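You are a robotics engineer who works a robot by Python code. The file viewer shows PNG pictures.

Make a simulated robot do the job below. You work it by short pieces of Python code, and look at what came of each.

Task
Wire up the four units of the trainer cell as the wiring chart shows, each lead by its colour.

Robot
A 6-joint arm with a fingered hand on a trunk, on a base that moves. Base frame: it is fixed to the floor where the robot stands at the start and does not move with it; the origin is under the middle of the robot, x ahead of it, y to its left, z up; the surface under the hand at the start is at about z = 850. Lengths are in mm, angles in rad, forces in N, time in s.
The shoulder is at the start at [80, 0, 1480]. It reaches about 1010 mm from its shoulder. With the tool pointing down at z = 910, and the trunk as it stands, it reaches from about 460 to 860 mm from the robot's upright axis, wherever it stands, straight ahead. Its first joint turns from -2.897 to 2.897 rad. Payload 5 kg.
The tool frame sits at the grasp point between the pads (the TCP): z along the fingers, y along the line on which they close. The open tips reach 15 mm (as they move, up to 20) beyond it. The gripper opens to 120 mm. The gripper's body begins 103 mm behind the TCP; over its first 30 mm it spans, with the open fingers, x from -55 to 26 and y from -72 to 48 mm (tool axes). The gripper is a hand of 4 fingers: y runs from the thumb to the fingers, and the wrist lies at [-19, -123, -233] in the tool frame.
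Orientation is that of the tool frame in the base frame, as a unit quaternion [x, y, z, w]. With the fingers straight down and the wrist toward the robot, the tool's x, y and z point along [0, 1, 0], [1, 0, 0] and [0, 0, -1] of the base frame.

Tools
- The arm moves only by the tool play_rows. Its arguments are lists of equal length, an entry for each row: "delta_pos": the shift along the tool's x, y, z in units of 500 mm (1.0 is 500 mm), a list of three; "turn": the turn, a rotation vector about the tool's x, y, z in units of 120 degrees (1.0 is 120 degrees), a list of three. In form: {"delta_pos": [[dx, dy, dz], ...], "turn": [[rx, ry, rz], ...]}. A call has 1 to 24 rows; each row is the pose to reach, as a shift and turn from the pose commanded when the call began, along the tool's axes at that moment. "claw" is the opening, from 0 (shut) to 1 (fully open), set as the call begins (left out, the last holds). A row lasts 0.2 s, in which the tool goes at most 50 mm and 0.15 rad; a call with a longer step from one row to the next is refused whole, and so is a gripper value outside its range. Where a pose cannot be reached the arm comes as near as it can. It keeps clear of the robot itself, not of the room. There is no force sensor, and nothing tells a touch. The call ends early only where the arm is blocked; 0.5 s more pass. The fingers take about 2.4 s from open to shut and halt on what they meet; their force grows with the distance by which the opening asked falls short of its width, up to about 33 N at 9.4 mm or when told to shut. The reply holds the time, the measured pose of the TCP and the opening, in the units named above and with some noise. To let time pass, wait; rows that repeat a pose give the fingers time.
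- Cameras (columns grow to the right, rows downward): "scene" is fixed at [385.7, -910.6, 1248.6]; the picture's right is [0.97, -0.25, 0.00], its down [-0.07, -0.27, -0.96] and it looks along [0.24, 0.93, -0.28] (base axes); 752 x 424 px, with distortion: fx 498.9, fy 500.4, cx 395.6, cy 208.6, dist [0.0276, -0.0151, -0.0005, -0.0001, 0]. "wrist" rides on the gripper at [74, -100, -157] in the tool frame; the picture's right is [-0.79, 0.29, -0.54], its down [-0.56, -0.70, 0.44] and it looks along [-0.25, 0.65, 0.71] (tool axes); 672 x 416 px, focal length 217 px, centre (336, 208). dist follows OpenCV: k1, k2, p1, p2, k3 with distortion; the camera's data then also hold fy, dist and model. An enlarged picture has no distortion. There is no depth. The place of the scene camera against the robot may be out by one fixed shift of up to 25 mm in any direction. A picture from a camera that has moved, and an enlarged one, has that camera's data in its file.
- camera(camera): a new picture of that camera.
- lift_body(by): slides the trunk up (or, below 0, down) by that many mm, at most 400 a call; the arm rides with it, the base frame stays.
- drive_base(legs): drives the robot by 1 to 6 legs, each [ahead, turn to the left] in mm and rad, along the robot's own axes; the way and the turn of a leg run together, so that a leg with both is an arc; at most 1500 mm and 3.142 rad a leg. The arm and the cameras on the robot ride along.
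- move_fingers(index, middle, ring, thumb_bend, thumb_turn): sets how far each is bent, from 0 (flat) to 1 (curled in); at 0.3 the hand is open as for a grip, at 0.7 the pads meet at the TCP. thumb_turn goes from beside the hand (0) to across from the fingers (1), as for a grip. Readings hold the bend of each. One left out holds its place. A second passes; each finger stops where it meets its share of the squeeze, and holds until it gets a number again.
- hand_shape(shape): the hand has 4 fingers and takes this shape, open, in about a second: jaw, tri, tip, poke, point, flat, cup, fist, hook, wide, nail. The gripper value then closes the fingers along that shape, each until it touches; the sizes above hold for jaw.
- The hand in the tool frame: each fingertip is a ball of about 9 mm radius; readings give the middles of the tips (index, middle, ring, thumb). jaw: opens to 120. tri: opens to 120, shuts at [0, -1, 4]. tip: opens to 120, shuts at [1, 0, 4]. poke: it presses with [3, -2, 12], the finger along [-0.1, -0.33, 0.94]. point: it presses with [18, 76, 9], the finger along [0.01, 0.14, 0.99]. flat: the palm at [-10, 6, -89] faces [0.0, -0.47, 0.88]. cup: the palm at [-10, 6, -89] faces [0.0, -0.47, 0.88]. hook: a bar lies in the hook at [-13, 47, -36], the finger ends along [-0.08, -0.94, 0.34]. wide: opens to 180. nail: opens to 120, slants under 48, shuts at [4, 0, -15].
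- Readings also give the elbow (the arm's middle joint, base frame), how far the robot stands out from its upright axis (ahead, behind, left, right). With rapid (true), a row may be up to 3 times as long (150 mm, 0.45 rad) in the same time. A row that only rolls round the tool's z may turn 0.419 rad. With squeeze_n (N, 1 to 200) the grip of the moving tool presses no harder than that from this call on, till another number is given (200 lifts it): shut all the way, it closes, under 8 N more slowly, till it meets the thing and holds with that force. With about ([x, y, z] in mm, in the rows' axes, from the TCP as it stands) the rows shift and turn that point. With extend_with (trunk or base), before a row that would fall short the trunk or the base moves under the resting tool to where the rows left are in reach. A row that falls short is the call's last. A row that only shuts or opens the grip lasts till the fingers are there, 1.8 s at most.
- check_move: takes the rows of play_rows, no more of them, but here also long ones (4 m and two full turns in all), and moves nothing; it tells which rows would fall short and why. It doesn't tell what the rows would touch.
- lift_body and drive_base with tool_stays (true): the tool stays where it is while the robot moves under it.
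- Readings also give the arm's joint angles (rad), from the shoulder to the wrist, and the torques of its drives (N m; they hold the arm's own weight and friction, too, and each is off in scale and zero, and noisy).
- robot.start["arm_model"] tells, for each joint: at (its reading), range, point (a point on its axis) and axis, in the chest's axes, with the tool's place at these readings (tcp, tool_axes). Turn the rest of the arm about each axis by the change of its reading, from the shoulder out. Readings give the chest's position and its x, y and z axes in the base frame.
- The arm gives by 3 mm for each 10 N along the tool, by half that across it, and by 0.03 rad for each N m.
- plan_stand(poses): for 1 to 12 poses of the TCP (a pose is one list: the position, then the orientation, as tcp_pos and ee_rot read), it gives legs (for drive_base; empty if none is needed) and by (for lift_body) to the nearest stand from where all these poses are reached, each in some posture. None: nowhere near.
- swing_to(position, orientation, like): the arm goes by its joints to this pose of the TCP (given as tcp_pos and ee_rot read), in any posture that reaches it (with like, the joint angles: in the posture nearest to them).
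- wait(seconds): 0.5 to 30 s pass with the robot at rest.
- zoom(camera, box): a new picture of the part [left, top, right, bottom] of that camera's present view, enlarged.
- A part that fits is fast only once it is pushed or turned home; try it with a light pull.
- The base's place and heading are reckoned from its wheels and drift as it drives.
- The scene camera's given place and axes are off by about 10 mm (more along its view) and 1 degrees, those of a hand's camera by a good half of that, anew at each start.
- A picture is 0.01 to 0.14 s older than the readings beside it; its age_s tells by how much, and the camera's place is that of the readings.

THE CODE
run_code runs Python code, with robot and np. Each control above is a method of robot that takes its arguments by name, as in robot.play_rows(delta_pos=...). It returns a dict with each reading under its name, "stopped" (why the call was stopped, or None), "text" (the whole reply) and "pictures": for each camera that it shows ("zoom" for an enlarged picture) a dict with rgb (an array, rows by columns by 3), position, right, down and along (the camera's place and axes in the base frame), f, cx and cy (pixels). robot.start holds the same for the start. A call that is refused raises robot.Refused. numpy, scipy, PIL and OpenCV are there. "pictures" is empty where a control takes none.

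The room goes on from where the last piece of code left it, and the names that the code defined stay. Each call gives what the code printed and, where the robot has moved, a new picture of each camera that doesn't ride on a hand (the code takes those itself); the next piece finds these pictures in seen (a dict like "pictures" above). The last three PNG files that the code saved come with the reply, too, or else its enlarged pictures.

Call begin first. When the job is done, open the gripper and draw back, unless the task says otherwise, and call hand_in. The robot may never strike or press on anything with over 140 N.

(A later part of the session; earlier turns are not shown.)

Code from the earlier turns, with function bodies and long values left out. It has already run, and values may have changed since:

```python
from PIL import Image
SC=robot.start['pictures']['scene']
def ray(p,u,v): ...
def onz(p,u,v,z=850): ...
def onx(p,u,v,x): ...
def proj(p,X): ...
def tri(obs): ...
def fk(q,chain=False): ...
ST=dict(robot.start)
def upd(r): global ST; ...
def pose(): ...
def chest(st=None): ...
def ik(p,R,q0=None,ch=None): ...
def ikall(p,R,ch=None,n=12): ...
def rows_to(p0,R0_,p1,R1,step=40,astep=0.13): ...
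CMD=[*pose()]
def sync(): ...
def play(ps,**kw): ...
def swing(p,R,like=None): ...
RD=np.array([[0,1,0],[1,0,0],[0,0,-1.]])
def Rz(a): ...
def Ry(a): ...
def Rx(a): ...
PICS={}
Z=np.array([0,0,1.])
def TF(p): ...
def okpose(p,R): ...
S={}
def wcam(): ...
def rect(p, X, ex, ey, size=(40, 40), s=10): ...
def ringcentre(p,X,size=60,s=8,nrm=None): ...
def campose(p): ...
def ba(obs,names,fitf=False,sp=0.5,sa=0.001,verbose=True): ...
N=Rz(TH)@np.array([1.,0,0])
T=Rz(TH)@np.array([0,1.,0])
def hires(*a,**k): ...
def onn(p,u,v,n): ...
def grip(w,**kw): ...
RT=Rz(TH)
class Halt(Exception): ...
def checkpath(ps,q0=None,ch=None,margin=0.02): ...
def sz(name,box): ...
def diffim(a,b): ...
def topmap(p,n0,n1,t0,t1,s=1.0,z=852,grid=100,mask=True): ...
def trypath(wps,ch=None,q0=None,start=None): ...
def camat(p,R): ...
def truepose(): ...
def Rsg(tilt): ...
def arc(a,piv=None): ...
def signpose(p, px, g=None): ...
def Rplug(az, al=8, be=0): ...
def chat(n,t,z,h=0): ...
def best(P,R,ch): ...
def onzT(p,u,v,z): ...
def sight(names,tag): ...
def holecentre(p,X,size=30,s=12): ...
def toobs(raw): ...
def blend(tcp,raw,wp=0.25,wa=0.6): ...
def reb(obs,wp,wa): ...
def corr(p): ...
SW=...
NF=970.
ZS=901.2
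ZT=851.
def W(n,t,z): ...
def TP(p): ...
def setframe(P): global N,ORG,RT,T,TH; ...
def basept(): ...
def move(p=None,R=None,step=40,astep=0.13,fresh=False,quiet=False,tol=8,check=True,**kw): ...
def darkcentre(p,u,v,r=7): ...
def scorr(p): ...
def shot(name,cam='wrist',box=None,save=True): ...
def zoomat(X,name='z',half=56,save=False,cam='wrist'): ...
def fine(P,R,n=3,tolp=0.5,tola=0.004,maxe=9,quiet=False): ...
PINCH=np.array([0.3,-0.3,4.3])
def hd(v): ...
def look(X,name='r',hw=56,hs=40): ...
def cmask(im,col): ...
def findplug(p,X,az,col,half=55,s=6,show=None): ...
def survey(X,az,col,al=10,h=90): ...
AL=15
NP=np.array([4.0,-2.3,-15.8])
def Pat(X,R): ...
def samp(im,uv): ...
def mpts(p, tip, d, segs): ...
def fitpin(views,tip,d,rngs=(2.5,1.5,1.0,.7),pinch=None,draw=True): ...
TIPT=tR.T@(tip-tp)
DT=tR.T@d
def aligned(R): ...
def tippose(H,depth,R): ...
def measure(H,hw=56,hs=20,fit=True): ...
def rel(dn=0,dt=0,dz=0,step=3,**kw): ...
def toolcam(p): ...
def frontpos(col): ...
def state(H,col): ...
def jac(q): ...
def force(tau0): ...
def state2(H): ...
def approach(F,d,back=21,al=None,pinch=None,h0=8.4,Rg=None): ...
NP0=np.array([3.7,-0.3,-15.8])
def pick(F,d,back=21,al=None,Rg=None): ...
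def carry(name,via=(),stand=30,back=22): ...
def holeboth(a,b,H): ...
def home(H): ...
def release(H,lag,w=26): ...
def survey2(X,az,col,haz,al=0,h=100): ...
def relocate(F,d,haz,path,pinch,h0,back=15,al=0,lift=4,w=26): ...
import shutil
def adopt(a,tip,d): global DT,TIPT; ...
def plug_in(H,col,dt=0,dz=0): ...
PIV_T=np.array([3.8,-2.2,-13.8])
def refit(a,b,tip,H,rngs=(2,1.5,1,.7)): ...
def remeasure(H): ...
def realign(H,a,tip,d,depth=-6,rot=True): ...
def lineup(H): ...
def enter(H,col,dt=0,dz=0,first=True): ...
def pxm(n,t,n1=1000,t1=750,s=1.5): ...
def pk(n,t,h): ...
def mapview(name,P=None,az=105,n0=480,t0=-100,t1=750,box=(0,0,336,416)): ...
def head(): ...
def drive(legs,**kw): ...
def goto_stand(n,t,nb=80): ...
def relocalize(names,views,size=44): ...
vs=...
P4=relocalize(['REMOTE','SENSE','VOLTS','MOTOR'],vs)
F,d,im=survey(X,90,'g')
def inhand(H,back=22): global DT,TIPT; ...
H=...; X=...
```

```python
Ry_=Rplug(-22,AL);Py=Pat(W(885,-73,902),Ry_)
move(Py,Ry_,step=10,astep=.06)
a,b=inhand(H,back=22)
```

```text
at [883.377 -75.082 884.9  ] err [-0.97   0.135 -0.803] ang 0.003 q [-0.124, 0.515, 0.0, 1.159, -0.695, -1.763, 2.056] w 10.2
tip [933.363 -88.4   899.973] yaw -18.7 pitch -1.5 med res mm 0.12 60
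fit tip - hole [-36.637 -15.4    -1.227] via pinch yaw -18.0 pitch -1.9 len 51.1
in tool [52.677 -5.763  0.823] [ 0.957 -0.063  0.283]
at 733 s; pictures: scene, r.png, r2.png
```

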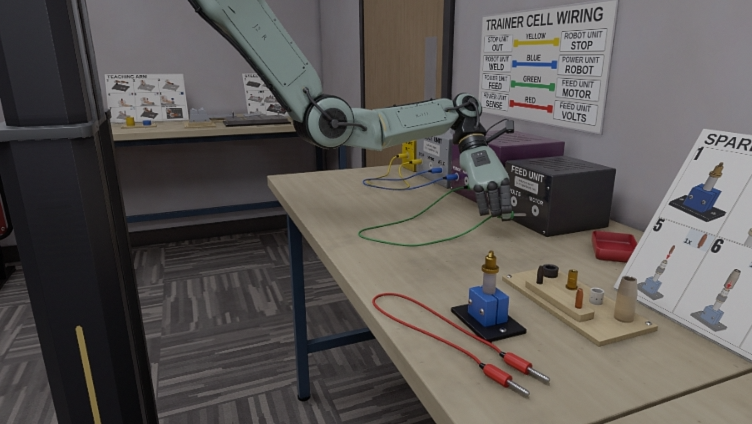

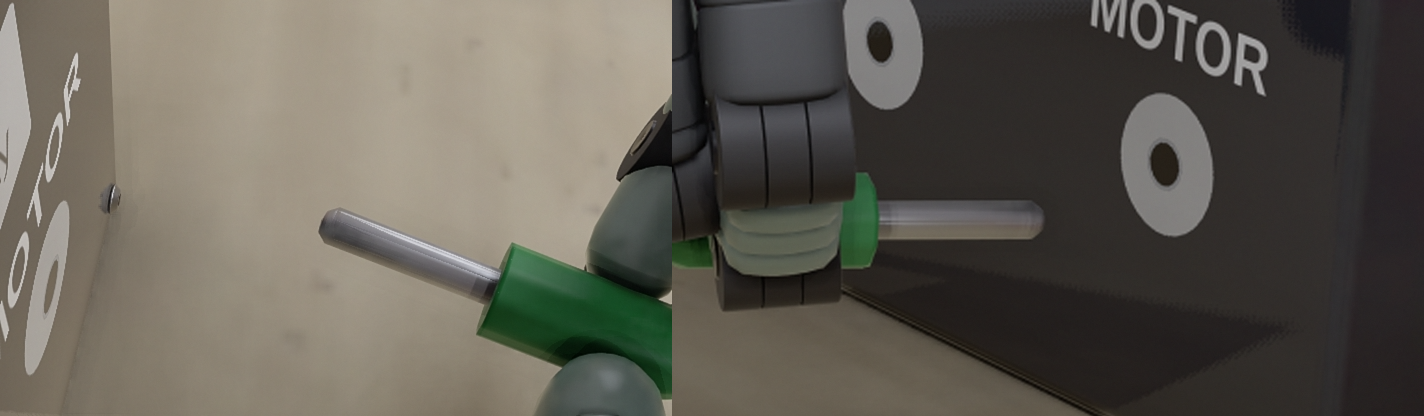

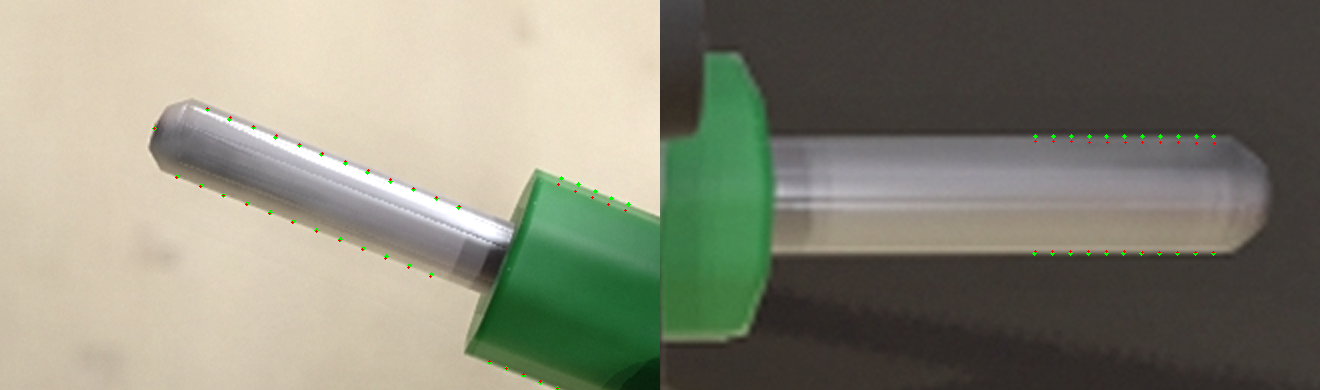

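```python
H=S['MOTOR']-T*.5
def lineup(H,R0=None):
    RI=aligned(truepose()[1] if R0 is None else R0)
    move(tippose(H,-30,RI),RI,step=8,astep=.05,quiet=True)
    move(tippose(H,-16,RI),RI,step=8,astep=.03,quiet=True);fine(tippose(H,-16,RI),RI,n=2)
    move(tippose(H,-8,RI),RI,step=5,quiet=True)
    return remeasure(H)
def measure(H,hw=56,hs=26,fit=True,_m=measure): return _m(H,hw,hs)
a,b,tip,d=lineup(H,Rplug(0,AL,-10))
```

```text
fine err [-0.466  0.079 -0.177] [-2.361  1.518 -1.551]
predicted tip - hole [-9.317  0.936 -0.461] yaw -0.1 pitch -0.0
tip [960.667 -71.506 902.454] yaw 0.2 pitch 0.7 med res mm 0.07 60
fit tip - hole [-9.333  1.994  1.254] via pinch yaw 1.4 pitch 1.6 len 51.2
at 738 s; pictures: scene, r.png, r2.png
```

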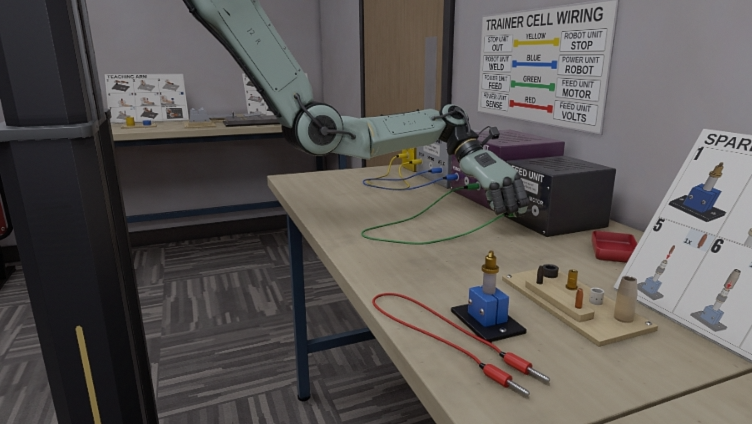

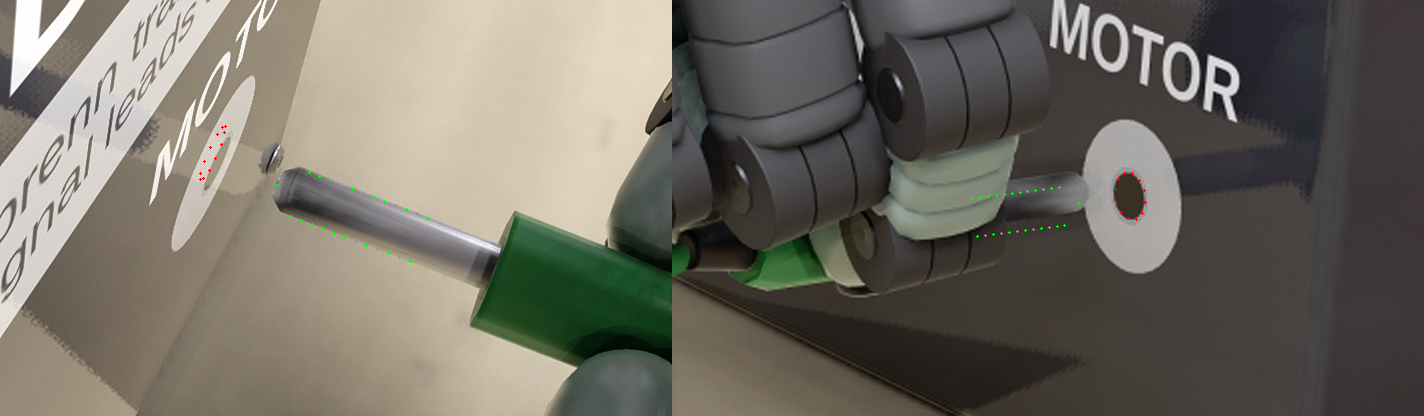

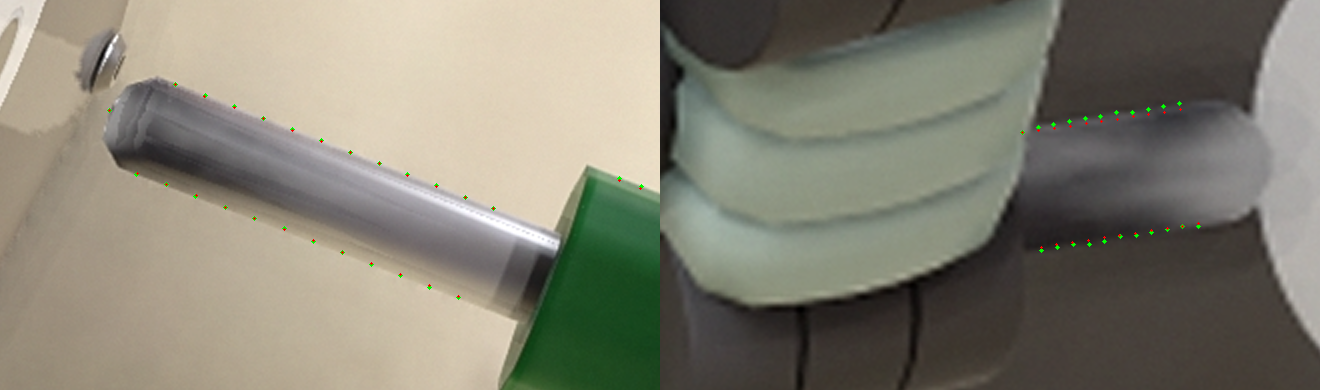

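```python
adopt(a,tip,d)
rel(3,-1.0,-1.2,step=2)
a,b,tip,d=remeasure(H)
```

```text
predicted tip - hole [-6.279 -0.059  0.39 ] yaw 0.8 pitch 1.2
tip [963.646 -73.327 901.852] yaw 1.1 pitch 1.8 med res mm 0.09 58
fit tip - hole [-6.354  0.173  0.652] via pinch yaw 1.6 pitch 1.9 len 51.1
at 739 s; pictures: scene, r.png, r2.png
```

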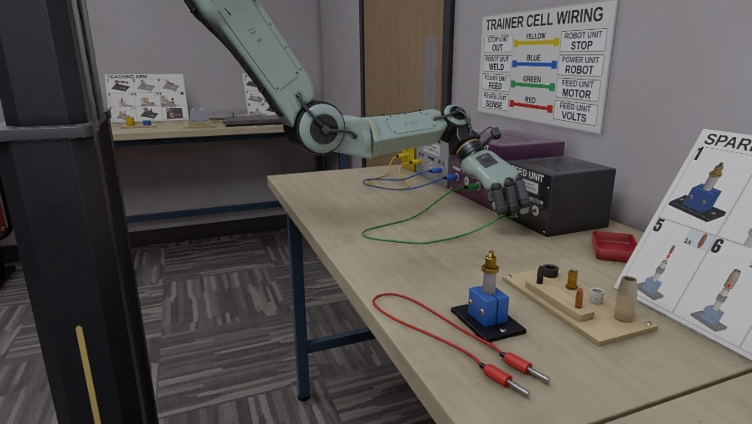

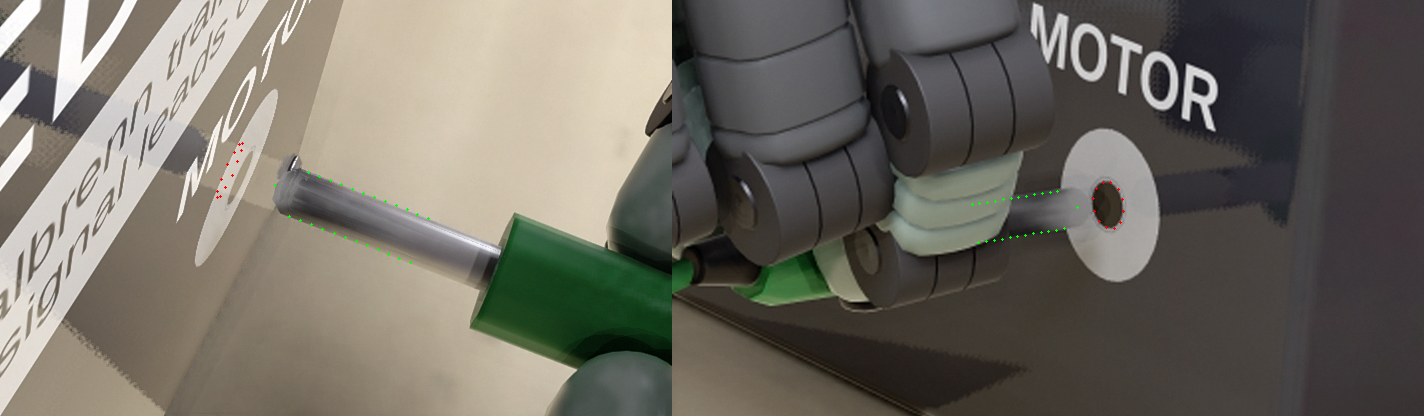

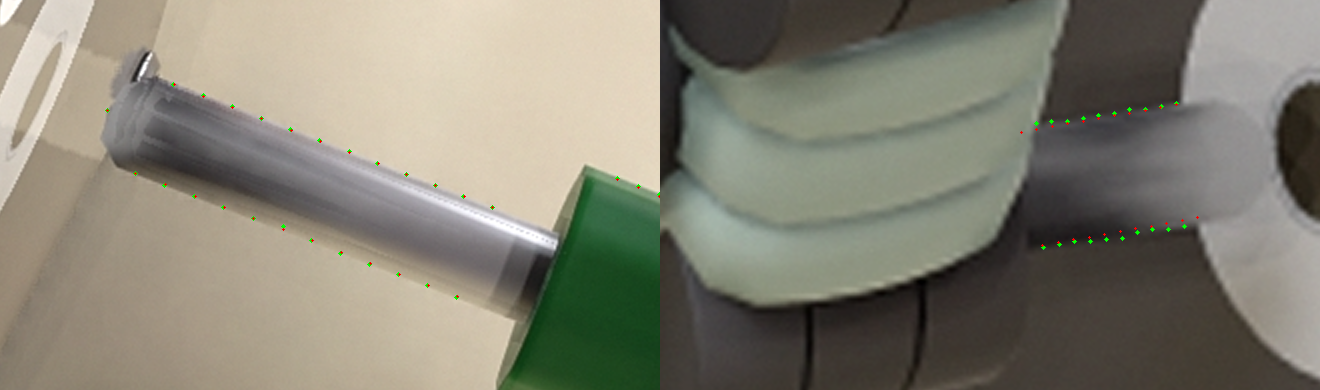

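```python
def home(H):
    grip(0,squeeze_n=30);e,lag=state2(H);l0=lag[0]
    for k in range(16):
        rel(3 if e[0]<27 else 2,step=1.5);e,lag=state2(H)
        if lag[0]-l0<-13 or e[0]>36.5 or (e[0]>32 and lag[0]-l0<-7.5): break
    return e,lag-np.array([min(l0+1.2,0),0,0])
adopt(a,tip,d);_=plug_in(H,'g',.3,-.3)
```

```text
tip [-6.4  0.2  0.7] lag [-1.5 -0.4  0.1] front [0.1 0.1] w 10.2 [4.5, 12.8, -15.1] [2.6, -18.5, -16.3]
tip [2.5 0.9 0.5] lag [-0.1  0.1  0.2] front [0.1 0.1] w 10.2 [4.5, 12.8, -15.1] [2.6, -18.5, -16.3]
tip [4.2 0.9 0.9] lag [-1.   0.1  0.7] front [6.9 0.1] w 10.2 [4.5, 12.8, -15.1] [2.6, -18.5, -16.3]
tip [9.1 0.5 1.4] lag [ 0.2 -0.5  1.3] front [0.2 0.4] w 10.2 [4.5, 12.8, -15.1] [2.5, -18.1, -16.0]
tip [12.8  1.   0.4] lag [-0.2  0.3 -0.1] front [12.8  2.6] w 10.1 [4.3, 13.2, -13.8] [1.6, -18.2, -16.7]
tip [12.6  0.8  0.3] lag [-0.4  0.1 -0.1] w 8.0 tau [-1.6, 0.93]
tip [15.4  1.5  2.1] lag [-0.8  0.7  2.4] w 7.5 tau [-1.43, 0.98]
tip [17.2  1.2  0.6] lag [-2.2  0.4  0.6] w 7.5 tau [-1.62, 0.97]
tip [20.   1.4  0.6] lag [-2.1  0.7  0.4] w 7.5 tau [-1.78, 1.61]
tip [21.3  1.4  1.7] lag [-4.2  0.8  1.6] w 7.6 tau [-1.89, 2.18]
tip [22.6  1.1  0.6] lag [-5.7  0.3  0.3] w 7.7 tau [-1.9, 3.0]
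tip [27.2  1.1  1.9] lag [-4.1  0.3  1.7] w 7.7 tau [-1.62, 2.23]
tip [29.   1.6  1.3] lag [-4.4  1.   0.6] w 7.7 tau [-1.7, 2.3]
tip [30.9  0.8  1.3] lag [-4.5  0.3  0.6] w 7.7 tau [-1.72, 2.28]
tip [32.   1.3  0.6] lag [-5.4  0.1  0.4] w 7.7 tau [-1.86, 2.68]
tip [32.5  1.2  0.7] lag [-7.   0.1  0.5] w 7.8 tau [-2.1, 3.42]
tip [34.7  1.3  1. ] lag [-6.8  0.7 -0. ] w 7.7 tau [-1.78, 3.43]
tip [34.9  0.7  1.8] lag [-8.4  0.3  1.2] w 7.7 tau [-1.83, 3.91]
at [898.702 -79.33  937.9  ] err [-0.51  -0.196  1.679] ang 0.001 q [-0.161, 0.429, 0.0, 1.37, -0.866, -1.649, 1.726] w 27.0
at 758 s; pictures: scene, r.png
```

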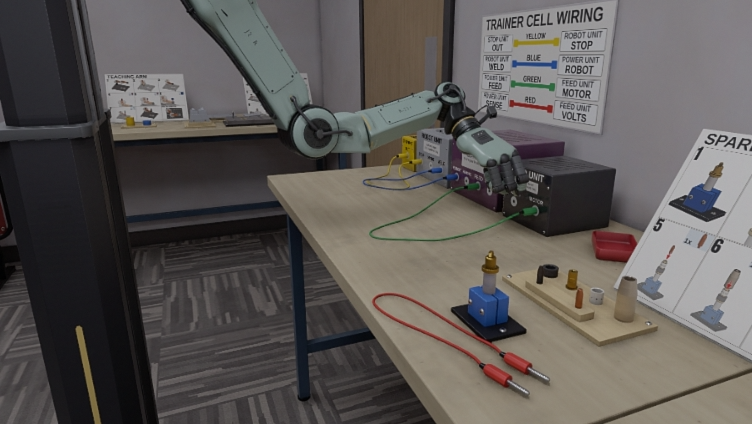

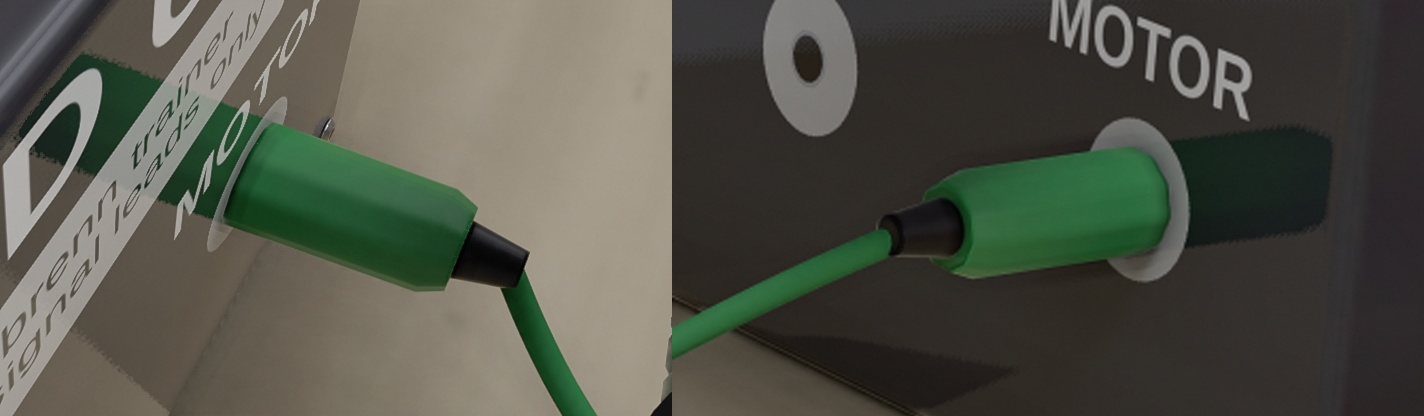

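```python
import inspect
p=shot('sc',cam='scene',box=[330,130,690,333])
```

```text
at 758 s; pictures: sc.png
```

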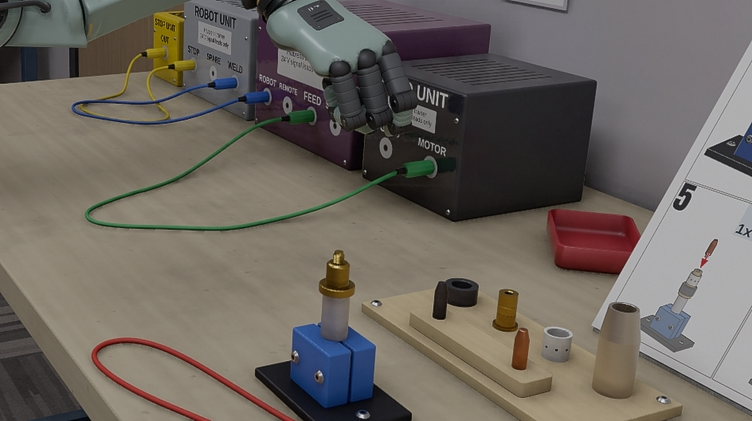

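```python
p=shot('sc',cam='scene')
im=topmap(p,480,1000,-650,150,s=1.2,z=853,grid=50)
Image.fromarray(im).save('r.png')
print(TP(CMD[0]),basept(),head(),ST['joint angles'],AL,PINCH,NP0,NP)
```

```text
[899.212 -79.134 936.221] [204.983  -1.22    0.   ] -0.2276851673623561 [-0.161, 0.429, 0.0, 1.368, -0.866, -1.649, 1.726] 15 [ 0.3 -0.3  4.3] [  3.7  -0.3 -15.8] [  4.   -2.3 -15.8]
at 758 s; pictures: sc.png, r.png
```

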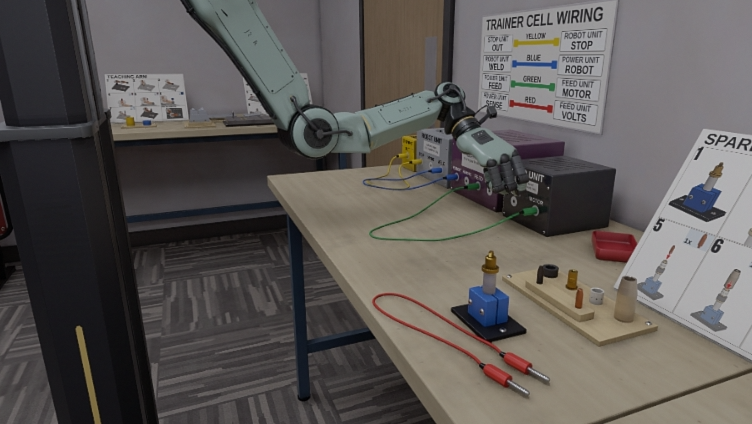

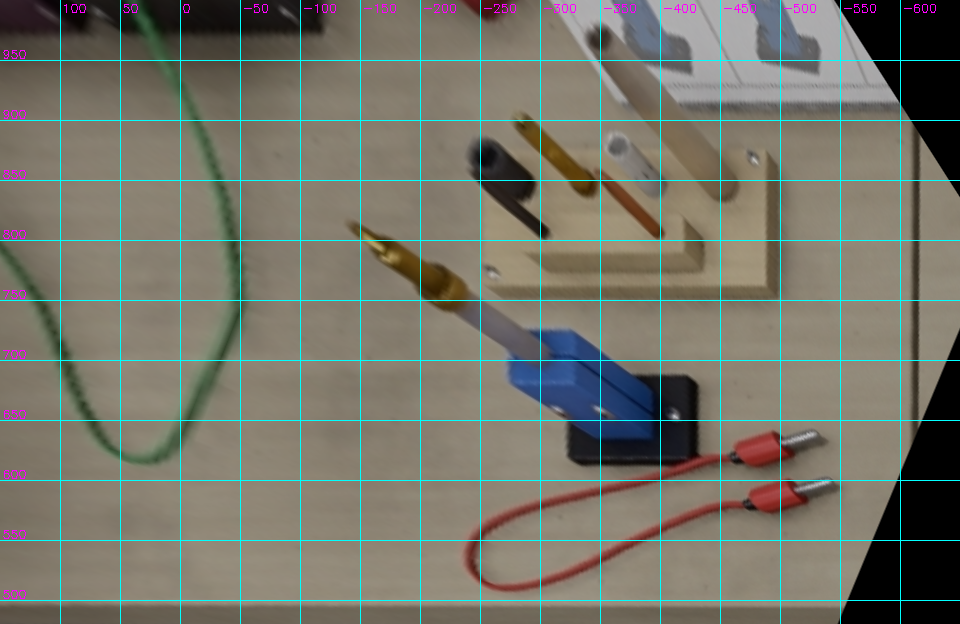

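```python
for (n,t) in ((800,-110),(760,-200),(700,-200),(580,-260)):
    for z in (875,1010):
        out=[]
        for az,al in ((-60,15),(-45,15),(-30,15),(-20,15),(0,15),(135,0),(150,0),(165,0),(180,0),(195,0)):
            try:
                ok=trypath([(W(850,-100,1060),Rplug(45,0)),(W(n,t,1060),Rplug(90 if az>90 else 0,0)),(W(n,t,z),Rplug(az,al))])
                out.append((az,ok[0]))
            except Exception as e: out.append((az,str(e)))
        print(n,t,z,out)
```

```text
800 -110 875 [(-60, False), (-45, False), (-30, False), (-20, False), (0, False), (135, True), (150, True), (165, True), (180, True), (195, True)]
800 -110 1010 [(-60, False), (-45, False), (-30, False), (-20, False), (0, False), (135, True), (150, True), (165, False), (180, False), (195, False)]
760 -200 875 [(-60, False), (-45, False), (-30, False), (-20, False), (0, False), (135, True), (150, True), (165, True), (180, True), (195, False)]
760 -200 1010 [(-60, False), (-45, False), (-30, False), (-20, False), (0, False), (135, True), (150, False), (165, False), (180, False), (195, False)]
700 -200 875 [(-60, False), (-45, False), (-30, False), (-20, False), (0, False), (135, True), (150, True), (165, True), (180, False), (195, False)]
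700 -200 1010 [(-60, False), (-45, False), (-30, False), (-20, False), (0, False), (135, False), (150, False), (165, False), (180, False), (195, False)]
580 -260 875 [(-60, False), (-45, False), (-30, False), (-20, False), (0, False), (135, False), (150, False), (165, False), (180, False), (195, False)]
580 -260 1010 [(-60, False), (-45, False), (-30, False), (-20, False), (0, False), (135, False), (150, False), (165, False), (180, False), (195, False)]
at 758 s; pictures: none, as the robot has not moved
```

```python
ch=chest();print(ch[0])
for dzc in (0,100):
  ch2=(ch[0]+Z*dzc,ch[1])
  print('chest +',dzc)
  for (n,t) in ((800,-110),(760,-200),(600,-260),(590,-400),(620,-490),(560,-540)):
    for z in (875,950,1010):
        out=[]
        for az,al in ((-60,15),(-45,15),(-20,15),(0,15),(90,0),(105,0),(135,0),(150,0),(165,0),(180,0)):
            e,q,_=best(W(n,t,z),Rplug(az,al),ch2)
            out.append('%d:%s'%(az,('%.2f'%q[5]) if e<1 else 'X'))
        print(n,t,z,' '.join(out))
```

```text
[ 198.    41.4 1444.1]
chest + 0
800 -110 875 -60:X -45:-1.99 -20:-1.79 0:-1.58 90:-1.26 105:-1.34 135:-1.57 150:-1.69 165:-1.80 180:-1.89
800 -110 950 -60:X -45:X -20:-1.94 0:-1.75 90:-1.47 105:-1.54 135:-1.74 150:-1.85 165:-1.96 180:X
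800 -110 1010 -60:X -45:X -20:X 0:-1.88 90:-1.64 105:-1.69 135:-1.87 150:-1.97 165:X 180:X
760 -200 875 -60:X -45:-1.93 -20:-1.69 0:-1.47 90:-1.32 105:-1.43 135:-1.67 150:-1.78 165:-1.89 180:-1.97
760 -200 950 -60:X -45:X -20:-1.85 0:-1.65 90:-1.52 105:-1.61 135:-1.83 150:-1.94 165:X 180:X
760 -200 1010 -60:X -45:X -20:-1.97 0:-1.80 90:-1.69 105:-1.76 135:-1.95 150:X 165:X 180:X
600 -260 875 -60:X -45:-1.87 -20:-1.56 0:-1.31 90:-1.51 105:-1.65 135:-1.92 150:X 165:X 180:X
600 -260 950 -60:X -45:X -20:-1.75 0:-1.53 90:-1.70 105:-1.83 135:X 150:X 165:X 180:X
600 -260 1010 -60:X -45:X -20:-1.91 0:-1.72 90:-1.87 105:-1.98 135:X 150:X 165:X 180:X
590 -400 875 -60:-1.81 -45:-1.65 -20:-1.37 0:-1.21 90:-1.56 105:-1.68 135:-1.90 150:-1.99 165:X 180:X
590 -400 950 -60:-1.96 -45:-1.81 -20:-1.57 0:-1.43 90:-1.73 105:-1.84 135:X 150:X 165:X 180:X
590 -400 1010 -60:X -45:-1.94 -20:-1.73 0:-1.61 90:-1.86 105:-1.97 135:X 150:X 165:X 180:X
620 -490 875 -60:-1.67 -45:-1.53 -20:-1.29 0:-1.15 90:-1.46 105:-1.57 135:-1.70 150:X 165:X 180:X
620 -490 950 -60:-1.82 -45:-1.69 -20:-1.47 0:-1.36 90:-1.63 105:-1.73 135:-1.91 150:-1.96 165:-1.96 180:X
620 -490 1010 -60:-1.94 -45:-1.81 -20:-1.62 0:-1.52 90:-1.76 105:-1.85 135:X 150:X 165:X 180:X
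560 -540 875 -60:-1.58 -45:-1.44 -20:-1.21 0:-1.12 90:-1.49 105:-1.58 135:X 150:X 165:X 180:X
560 -540 950 -60:-1.74 -45:-1.61 -20:-1.41 0:-1.33 90:-1.66 105:-1.76 135:-1.89 150:-1.89 165:X 180:X
560 -540 1010 -60:-1.86 -45:-1.74 -20:-1.56 0:-1.49 90:-1.78 105:-1.87 135:X 150:X 165:X 180:X
chest + 100
800 -110 875 -60:-1.74 -45:-1.72 -20:-1.56 0:-1.35 90:-0.98 105:-1.07 135:-1.33 150:-1.44 165:-1.54 180:-1.60
800 -110 950 -60:-2.00 -45:-1.93 -20:-1.73 0:-1.52 90:-1.19 105:-1.27 135:-1.51 150:-1.63 165:-1.74 180:-1.83
800 -110 1010 -60:X -45:X -20:-1.86 0:-1.66 90:-1.36 105:-1.43 135:-1.65 150:-1.76 165:-1.87 180:-1.97
760 -200 875 -60:-1.76 -45:-1.69 -20:-1.46 0:-1.23 90:-1.05 105:-1.17 135:-1.43 150:-1.54 165:-1.62 180:-1.65
760 -200 950 -60:-1.97 -45:-1.87 -20:-1.63 0:-1.41 90:-1.25 105:-1.36 135:-1.61 150:-1.73 165:-1.83 180:-1.91
760 -200 1010 -60:X -45:-2.00 -20:-1.76 0:-1.55 90:-1.42 105:-1.51 135:-1.75 150:-1.86 165:-1.97 180:X
600 -260 875 -60:-1.80 -45:-1.64 -20:-1.33 0:-1.05 90:-1.25 105:-1.41 135:-1.69 150:-1.80 165:-1.89 180:-1.97
600 -260 950 -60:-1.97 -45:-1.81 -20:-1.50 0:-1.24 90:-1.44 105:-1.59 135:-1.86 150:-1.98 165:X 180:X
600 -260 1010 -60:X -45:-1.94 -20:-1.65 0:-1.41 90:-1.60 105:-1.73 135:-2.00 150:X 165:X 180:X
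590 -400 875 -60:-1.58 -45:-1.42 -20:-1.12 0:-0.92 90:-1.31 105:-1.44 135:-1.64 150:-1.70 165:-1.70 180:X
590 -400 950 -60:-1.75 -45:-1.59 -20:-1.31 0:-1.14 90:-1.50 105:-1.62 135:-1.85 150:-1.93 165:-1.99 180:X
590 -400 1010 -60:-1.88 -45:-1.73 -20:-1.46 0:-1.31 90:-1.64 105:-1.76 135:-1.98 150:X 165:X 180:X
620 -490 875 -60:-1.42 -45:-1.29 -20:-1.02 0:-0.86 90:-1.20 105:-1.28 135:X 150:X 165:X 180:X
620 -490 950 -60:-1.61 -45:-1.47 -20:-1.22 0:-1.08 90:-1.40 105:-1.51 135:-1.61 150:X 165:X 180:X
620 -490 1010 -60:-1.74 -45:-1.60 -20:-1.37 0:-1.25 90:-1.55 105:-1.65 135:-1.81 150:-1.83 165:X 180:X
560 -540 875 -60:-1.34 -45:-1.19 -20:-0.94 0:-0.82 90:-1.21 105:X 135:X 150:X 165:X 180:X
560 -540 950 -60:-1.52 -45:-1.38 -20:-1.15 0:-1.05 90:-1.43 105:-1.52 135:X 150:X 165:X 180:X
560 -540 1010 -60:-1.66 -45:-1.52 -20:-1.31 0:-1.22 90:-1.57 105:-1.67 135:-1.77 150:X 165:X 180:X
at 758 s; pictures: none, as the robot has not moved
```

```python
move(CMD[0]+Z*40-N*40,step=20)
upd(robot.lift_body(by=70));sync();print(chest()[0],TP(CMD[0]))
upd(robot.hand_shape(shape='tip'));sync();grip(26,squeeze_n=200)
wps=[(W(800,-150,1060),Rplug(50,0)),(W(680,-400,1060),Rplug(90,0)),(W(620,-540,1030),Rplug(100,0)),(W(620,-540,951),Rplug(105,0))]
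print(trypath(wps))
for P,R in wps[:3]: move(P,R,tol=12)
FA,dA,imA=survey2(W(583,-497,ZT+7),-75,'r',105)
p=PICS['sv']
FB,dB,imB=findplug(p,W(620,-485,ZT+7),-75,'r')
Image.fromarray(np.hstack([imA,imB])).save('r.png')
shot('w')
```

```text
at [860.777 -79.706 976.   ] err [ 1.565 -0.572 -0.221] ang 0.004 q [-0.173, 0.353, 0.0, 1.606, -0.885, -1.761, 1.611] w 27.0
[ 198.2   41.  1514. ] [ 859.186  -78.239 1045.4  ]
(True, array([ 1.207,  0.703,  0.   ,  0.851,  0.644, -1.499, -1.504]))
at [ 800.315 -148.904 1056.9  ] err [ 0.315  1.096 -3.1  ] ang 0.011 q [0.208, 0.204, 0.0, 1.997, -0.276, -1.609, 0.379] w 27.5
at [ 683.239 -401.811 1058.9  ] err [ 3.239 -1.811 -1.1  ] ang 0.005 q [0.99, 0.394, 0.0, 1.703, 0.539, -1.695, -0.819] w 27.5
at [ 623.885 -542.057 1028.   ] err [ 3.885 -2.057 -2.   ] ang 0.004 q [1.204, 0.679, 0.0, 1.122, 0.637, -1.648, -1.288] w 27.5
at [ 623.51  -542.504  948.9  ] err [ 3.421 -3.678 -2.1  ] ang 0.008 q [1.203, 0.721, 0.0, 0.808, 0.648, -1.484, -1.52] w 27.5
plug front [ 586.8 -518.8] az -73.6 len 36.2 width 16.2 +-0.0
plug front [ 624.9 -507.8] az -73.2 len 36.1 width 16.7 +-0.0
at 771 s; pictures: scene, r.png, w.png
```

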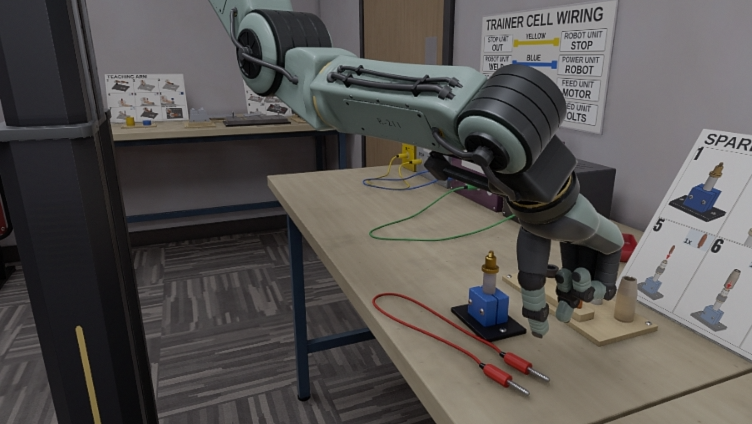

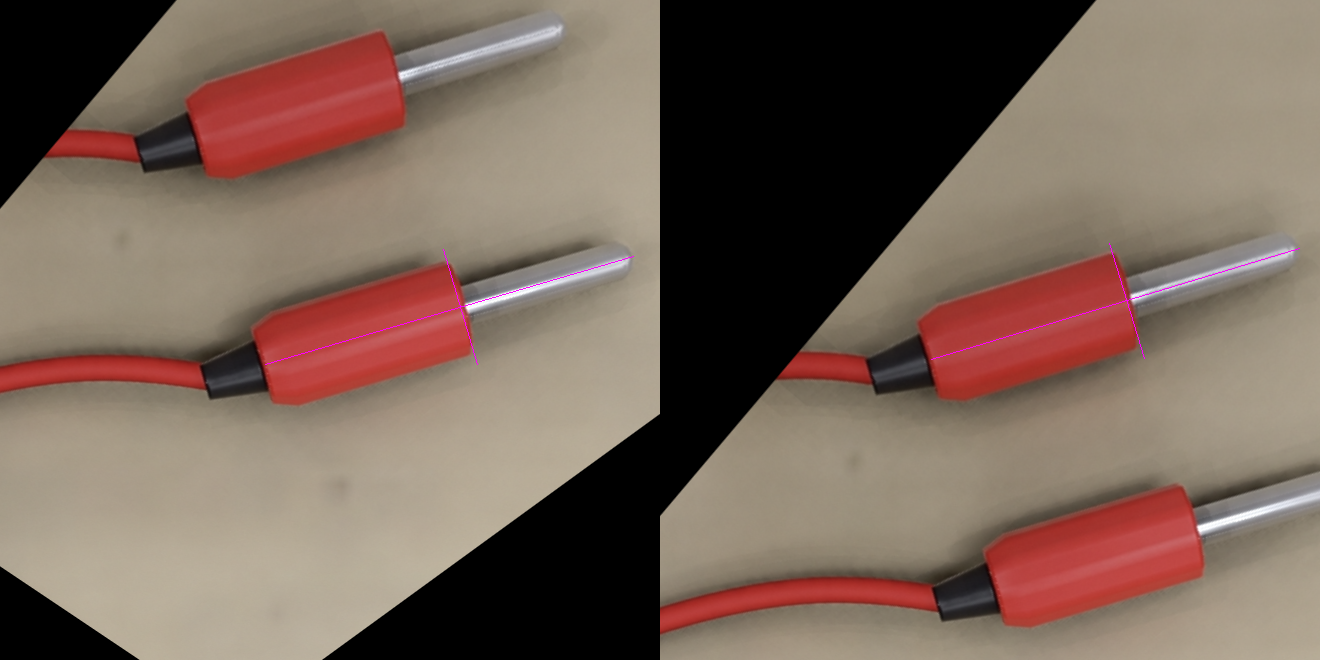

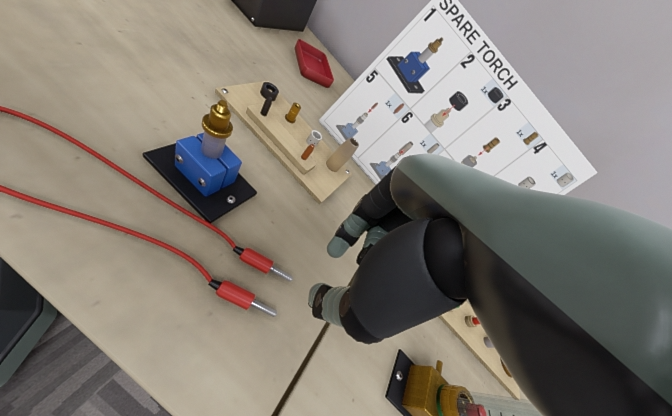

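```python
hz=hd(dA)+180
print(trypath([(W(582,-504,858),Rplug(hz,0)),(W(550,-520,858),Rplug(hz,0))]))
relocate(FA,dA,hz,[(550,-518,hz)],PINCH,10.5)
move(CMD[0]+Z*50,step=20)
shot('w')
```

```text
(True, array([ 1.305,  0.631,  0.   ,  0.705,  0.657, -1.4  , -1.734]))
fine err [-0.138  0.856 -0.032] [ 6.89  -0.297 -0.69 ]
9 [-1.2 -0.5  8.5] 19.69 6.59
4 [0.3 0.  3.2] 20.19 6.49
1 [0.2 0.1 2.4] 20.48 7.2
-1 [0.7 0.3 0. ] 19.26 7.11
-2.5 [ 0.6  0.2 -0.1] 18.96 7.05
closed 11.1
moved [ 548.901 -520.064  870.8  ] [-1.472 -1.861  1.   ] 11.0 2
down 11.0
at [ 550.222 -518.755  947.1  ] err [-0.151 -0.552  0.8  ] ang 0.006 q [1.304, 0.569, 0.0, 1.079, 0.651, -1.649, -1.541] w 23.5
at 787 s; pictures: scene, w.png
```

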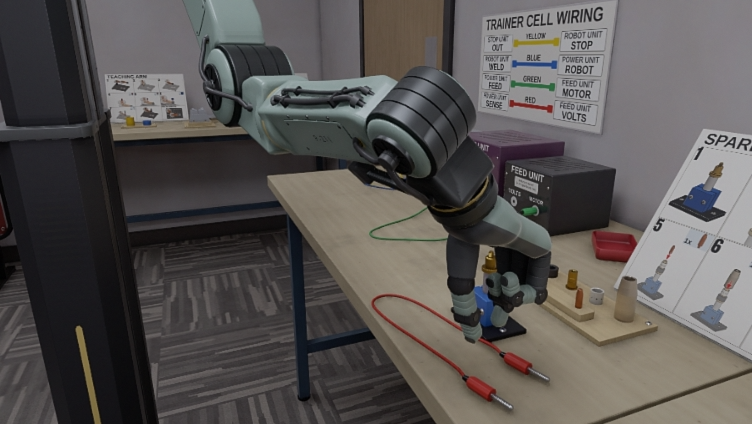

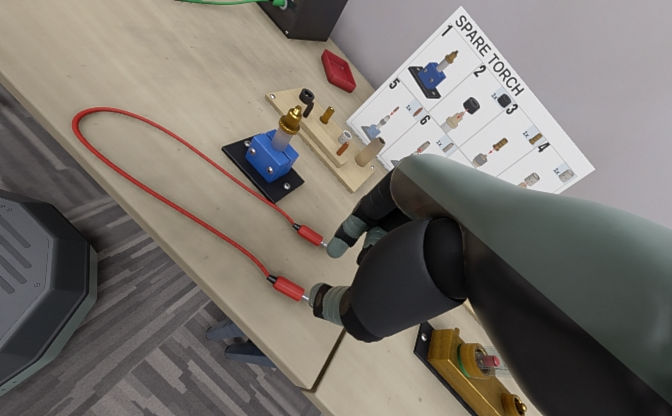

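```python
upd(robot.hand_shape(shape='nail'));sync();grip(26,squeeze_n=200)
FB,dB,imB=survey2(W(620,-493,ZT+7),-73,'r',105,h=110)
Image.fromarray(imB).save('r.png')
hz=hd(dB)+180
def wp(n,t,z,az,al=0): 
    R=Rplug(az,al);return (W(n,t,z)-R@NP0,R)
PB=[wp(620,-490,860,hz),wp(612,-490,900,hz),wp(585,-470,975,hz),wp(570,-400,990,hz),wp(570,-300,990,115),wp(630,-210,965,135),wp(710,-150,915,155),wp(800,-110,875,165),wp(800,-110,860,165)]
print(trypath(PB))
```

```text
at [ 658.101 -532.488  963.1  ] err [1.012 2.338 2.1  ] ang 0.003 q [1.148, 0.731, 0.0, 0.834, 0.642, -1.475, -1.452] w 25.9
plug front [ 625.1 -506.8] az -73.0 len 35.9 width 16.1 +-0.0
(True, array([ 0.43 ,  0.502,  0.   ,  0.888,  0.635, -1.53 , -1.817]))
at 793 s; pictures: scene, r.png
```

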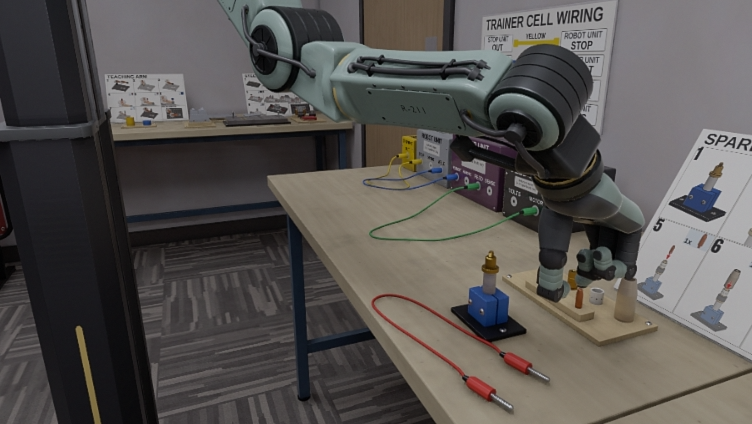

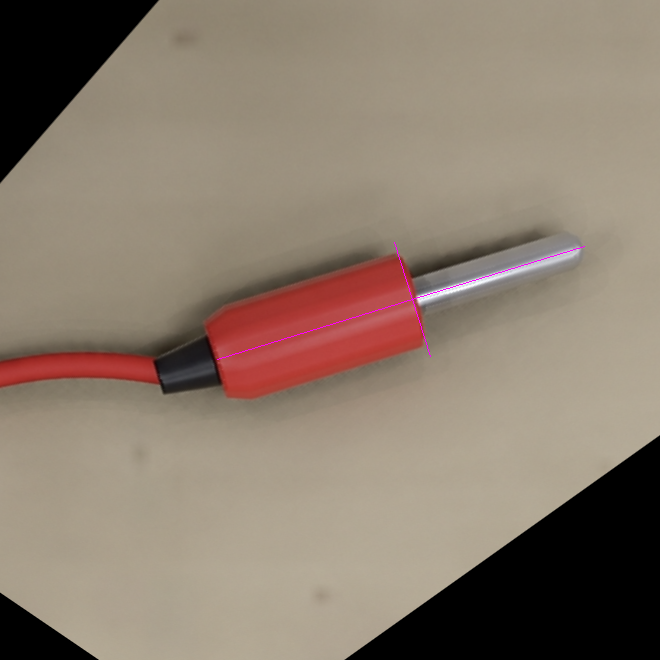

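```python
G,Pg,Rg=pick(FB,dB,back=19,Rg=Rplug(hz,0))
```

```text
fine err [0.317 0.064 0.354] [-3.049  4.478  3.262]
9 [ 1.8 -0.1  8.4] 20.68 7.18
4 [ 1.  -0.4  4.8] 20.4 6.64
1 [ 1.5 -1.4  1.4] 20.87 7.26
-1 [ 0.7 -1.1  0.3] 19.73 7.24
-2.5 [ 2.2 -1.3 -0.1] 17.31 4.53
closed 11.4 [5.1, 12.5, -14.4] [2.9, -17.4, -17.2]
lifted 10.8 [5.1, 12.5, -14.4] [2.9, -17.4, -17.2]
at 804 s; pictures: scene, r.png
```

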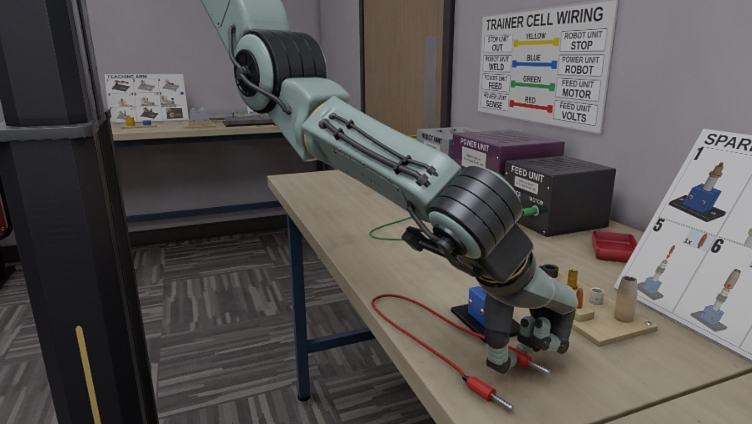

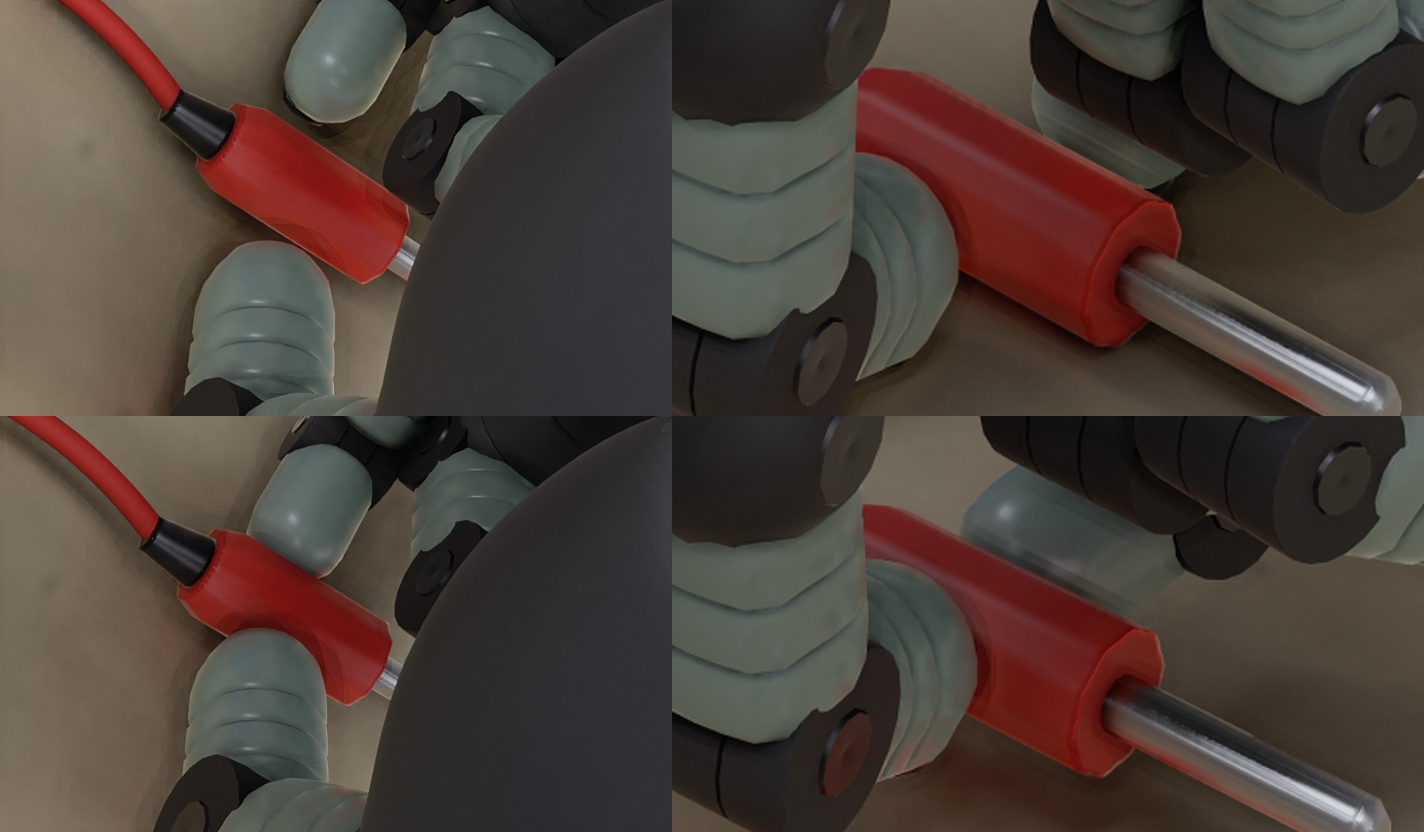

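```python
for P,R in PB[1:5]:
    move(P,R,step=15,astep=.07,tol=10)
    if ST['grip_width']<5: raise Halt('lost')
shot('w')
```

```text
at [ 612.71  -494.323  883.3  ] err [-0.661 -0.873 -0.9  ] ang 0.003 q [1.189, 0.585, 0.0, 0.866, 0.649, -1.424, -1.583] w 10.8
at [ 586.334 -473.544  959.6  ] err [-0.037 -0.094  0.4  ] ang 0.003 q [1.22, 0.476, 0.0, 1.272, 0.648, -1.682, -1.428] w 10.8
at [ 570.752 -405.674  972.9  ] err [-0.618 -2.224 -1.3  ] ang 0.002 q [1.203, 0.3, 0.0, 1.59, 0.661, -1.785, -1.326] w 10.8
at [ 573.738 -302.371  974.7  ] err [1.903 0.856 0.5  ] ang 0.008 q [1.11, 0.122, 0.0, 1.833, 0.686, -1.861, -1.314] w 10.8
at 810 s; pictures: scene, w.png
```

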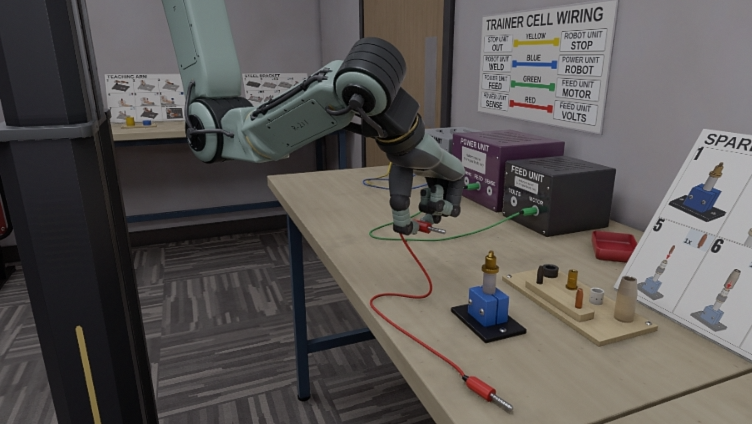

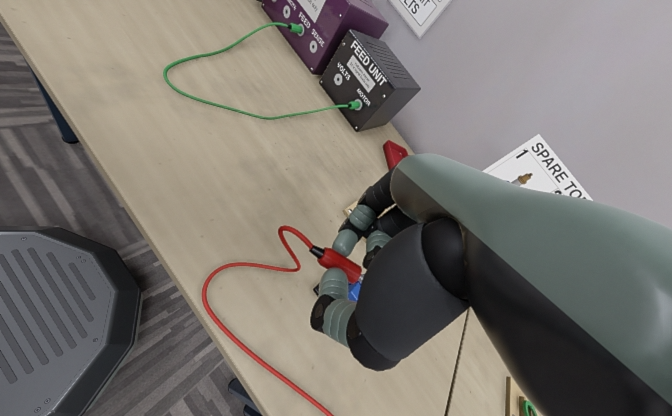

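```python
PB2=[wp(630,-215,965,135),wp(710,-160,915,155),wp(800,-122,875,168)]
print(trypath(PB2+[wp(800,-122,860,168),wp(800,-122,940,168)]))
for P,R in PB2:
    move(P,R,step=15,astep=.07,tol=10)
    if ST['grip_width']<5: raise Halt('lost')
fine(*PB2[-1],n=2)
shot('w')
```

```text
(True, array([ 0.446,  0.495,  0.   ,  1.139,  0.638, -1.767, -1.728]))
at [ 632.958 -217.991  949.9  ] err [ 0.129 -0.587  0.7  ] ang 0.006 q [0.853, 0.117, 0.0, 1.768, 0.675, -1.861, -1.433] w 10.0
at [ 715.306 -161.469  898.1  ] err [ 1.826 -0.178 -1.1  ] ang 0.004 q [0.613, 0.264, 0.0, 1.419, 0.648, -1.773, -1.649] w 10.0
at [ 804.166 -125.215  858.5  ] err [ 0.485 -2.739 -0.7  ] ang 0.003 q [0.449, 0.538, 0.0, 0.873, 0.625, -1.588, -1.862] w 10.0
fine err [0.672 1.083 0.133] [ 2.768 -0.509 -1.877]
at 817 s; pictures: scene, w.png
```

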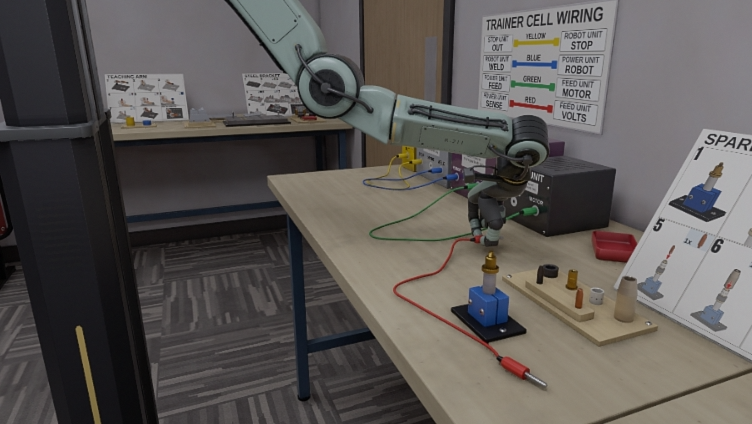

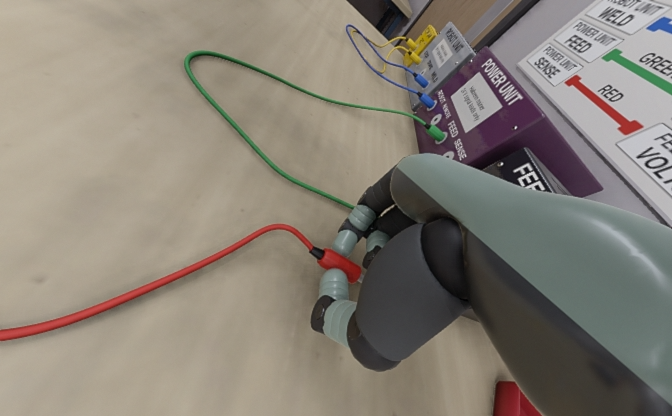

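```python
P,R=wp(800,-122,ZT+8.4,168)
for dz in (8,3,0,-1.5):
    move(P+Z*dz,R,step=6,quiet=True);p,_=truepose();e=TF(p-P);print(dz,e.round(1))
    if e[2]-dz>1.2 and e[2]<2.5: break
grip(26,squeeze_n=200);upd(robot.wait(seconds=.5))
move(CMD[0]+Z*30,step=10,quiet=True);move(CMD[0]+Z*45,step=20)
shot('w')
p=shot('sc',cam='scene',save=False)
Image.fromarray(topmap(p,480,1000,-650,150,s=1.2,z=856,grid=50)).save('r.png')
```

```text
8 [0.9 1.2 8.7]
3 [0.9 0.6 4. ]
0 [0.6 0.5 0.3]
-1.5 [ 0.3  0.7 -0.1]
at [ 803.185 -121.82   918.   ] err [-0.497  0.656  0.9  ] ang 0.003 q [0.445, 0.494, 0.0, 1.124, 0.639, -1.752, -1.735] w 25.6
at 824 s; pictures: scene, w.png, r.png
```

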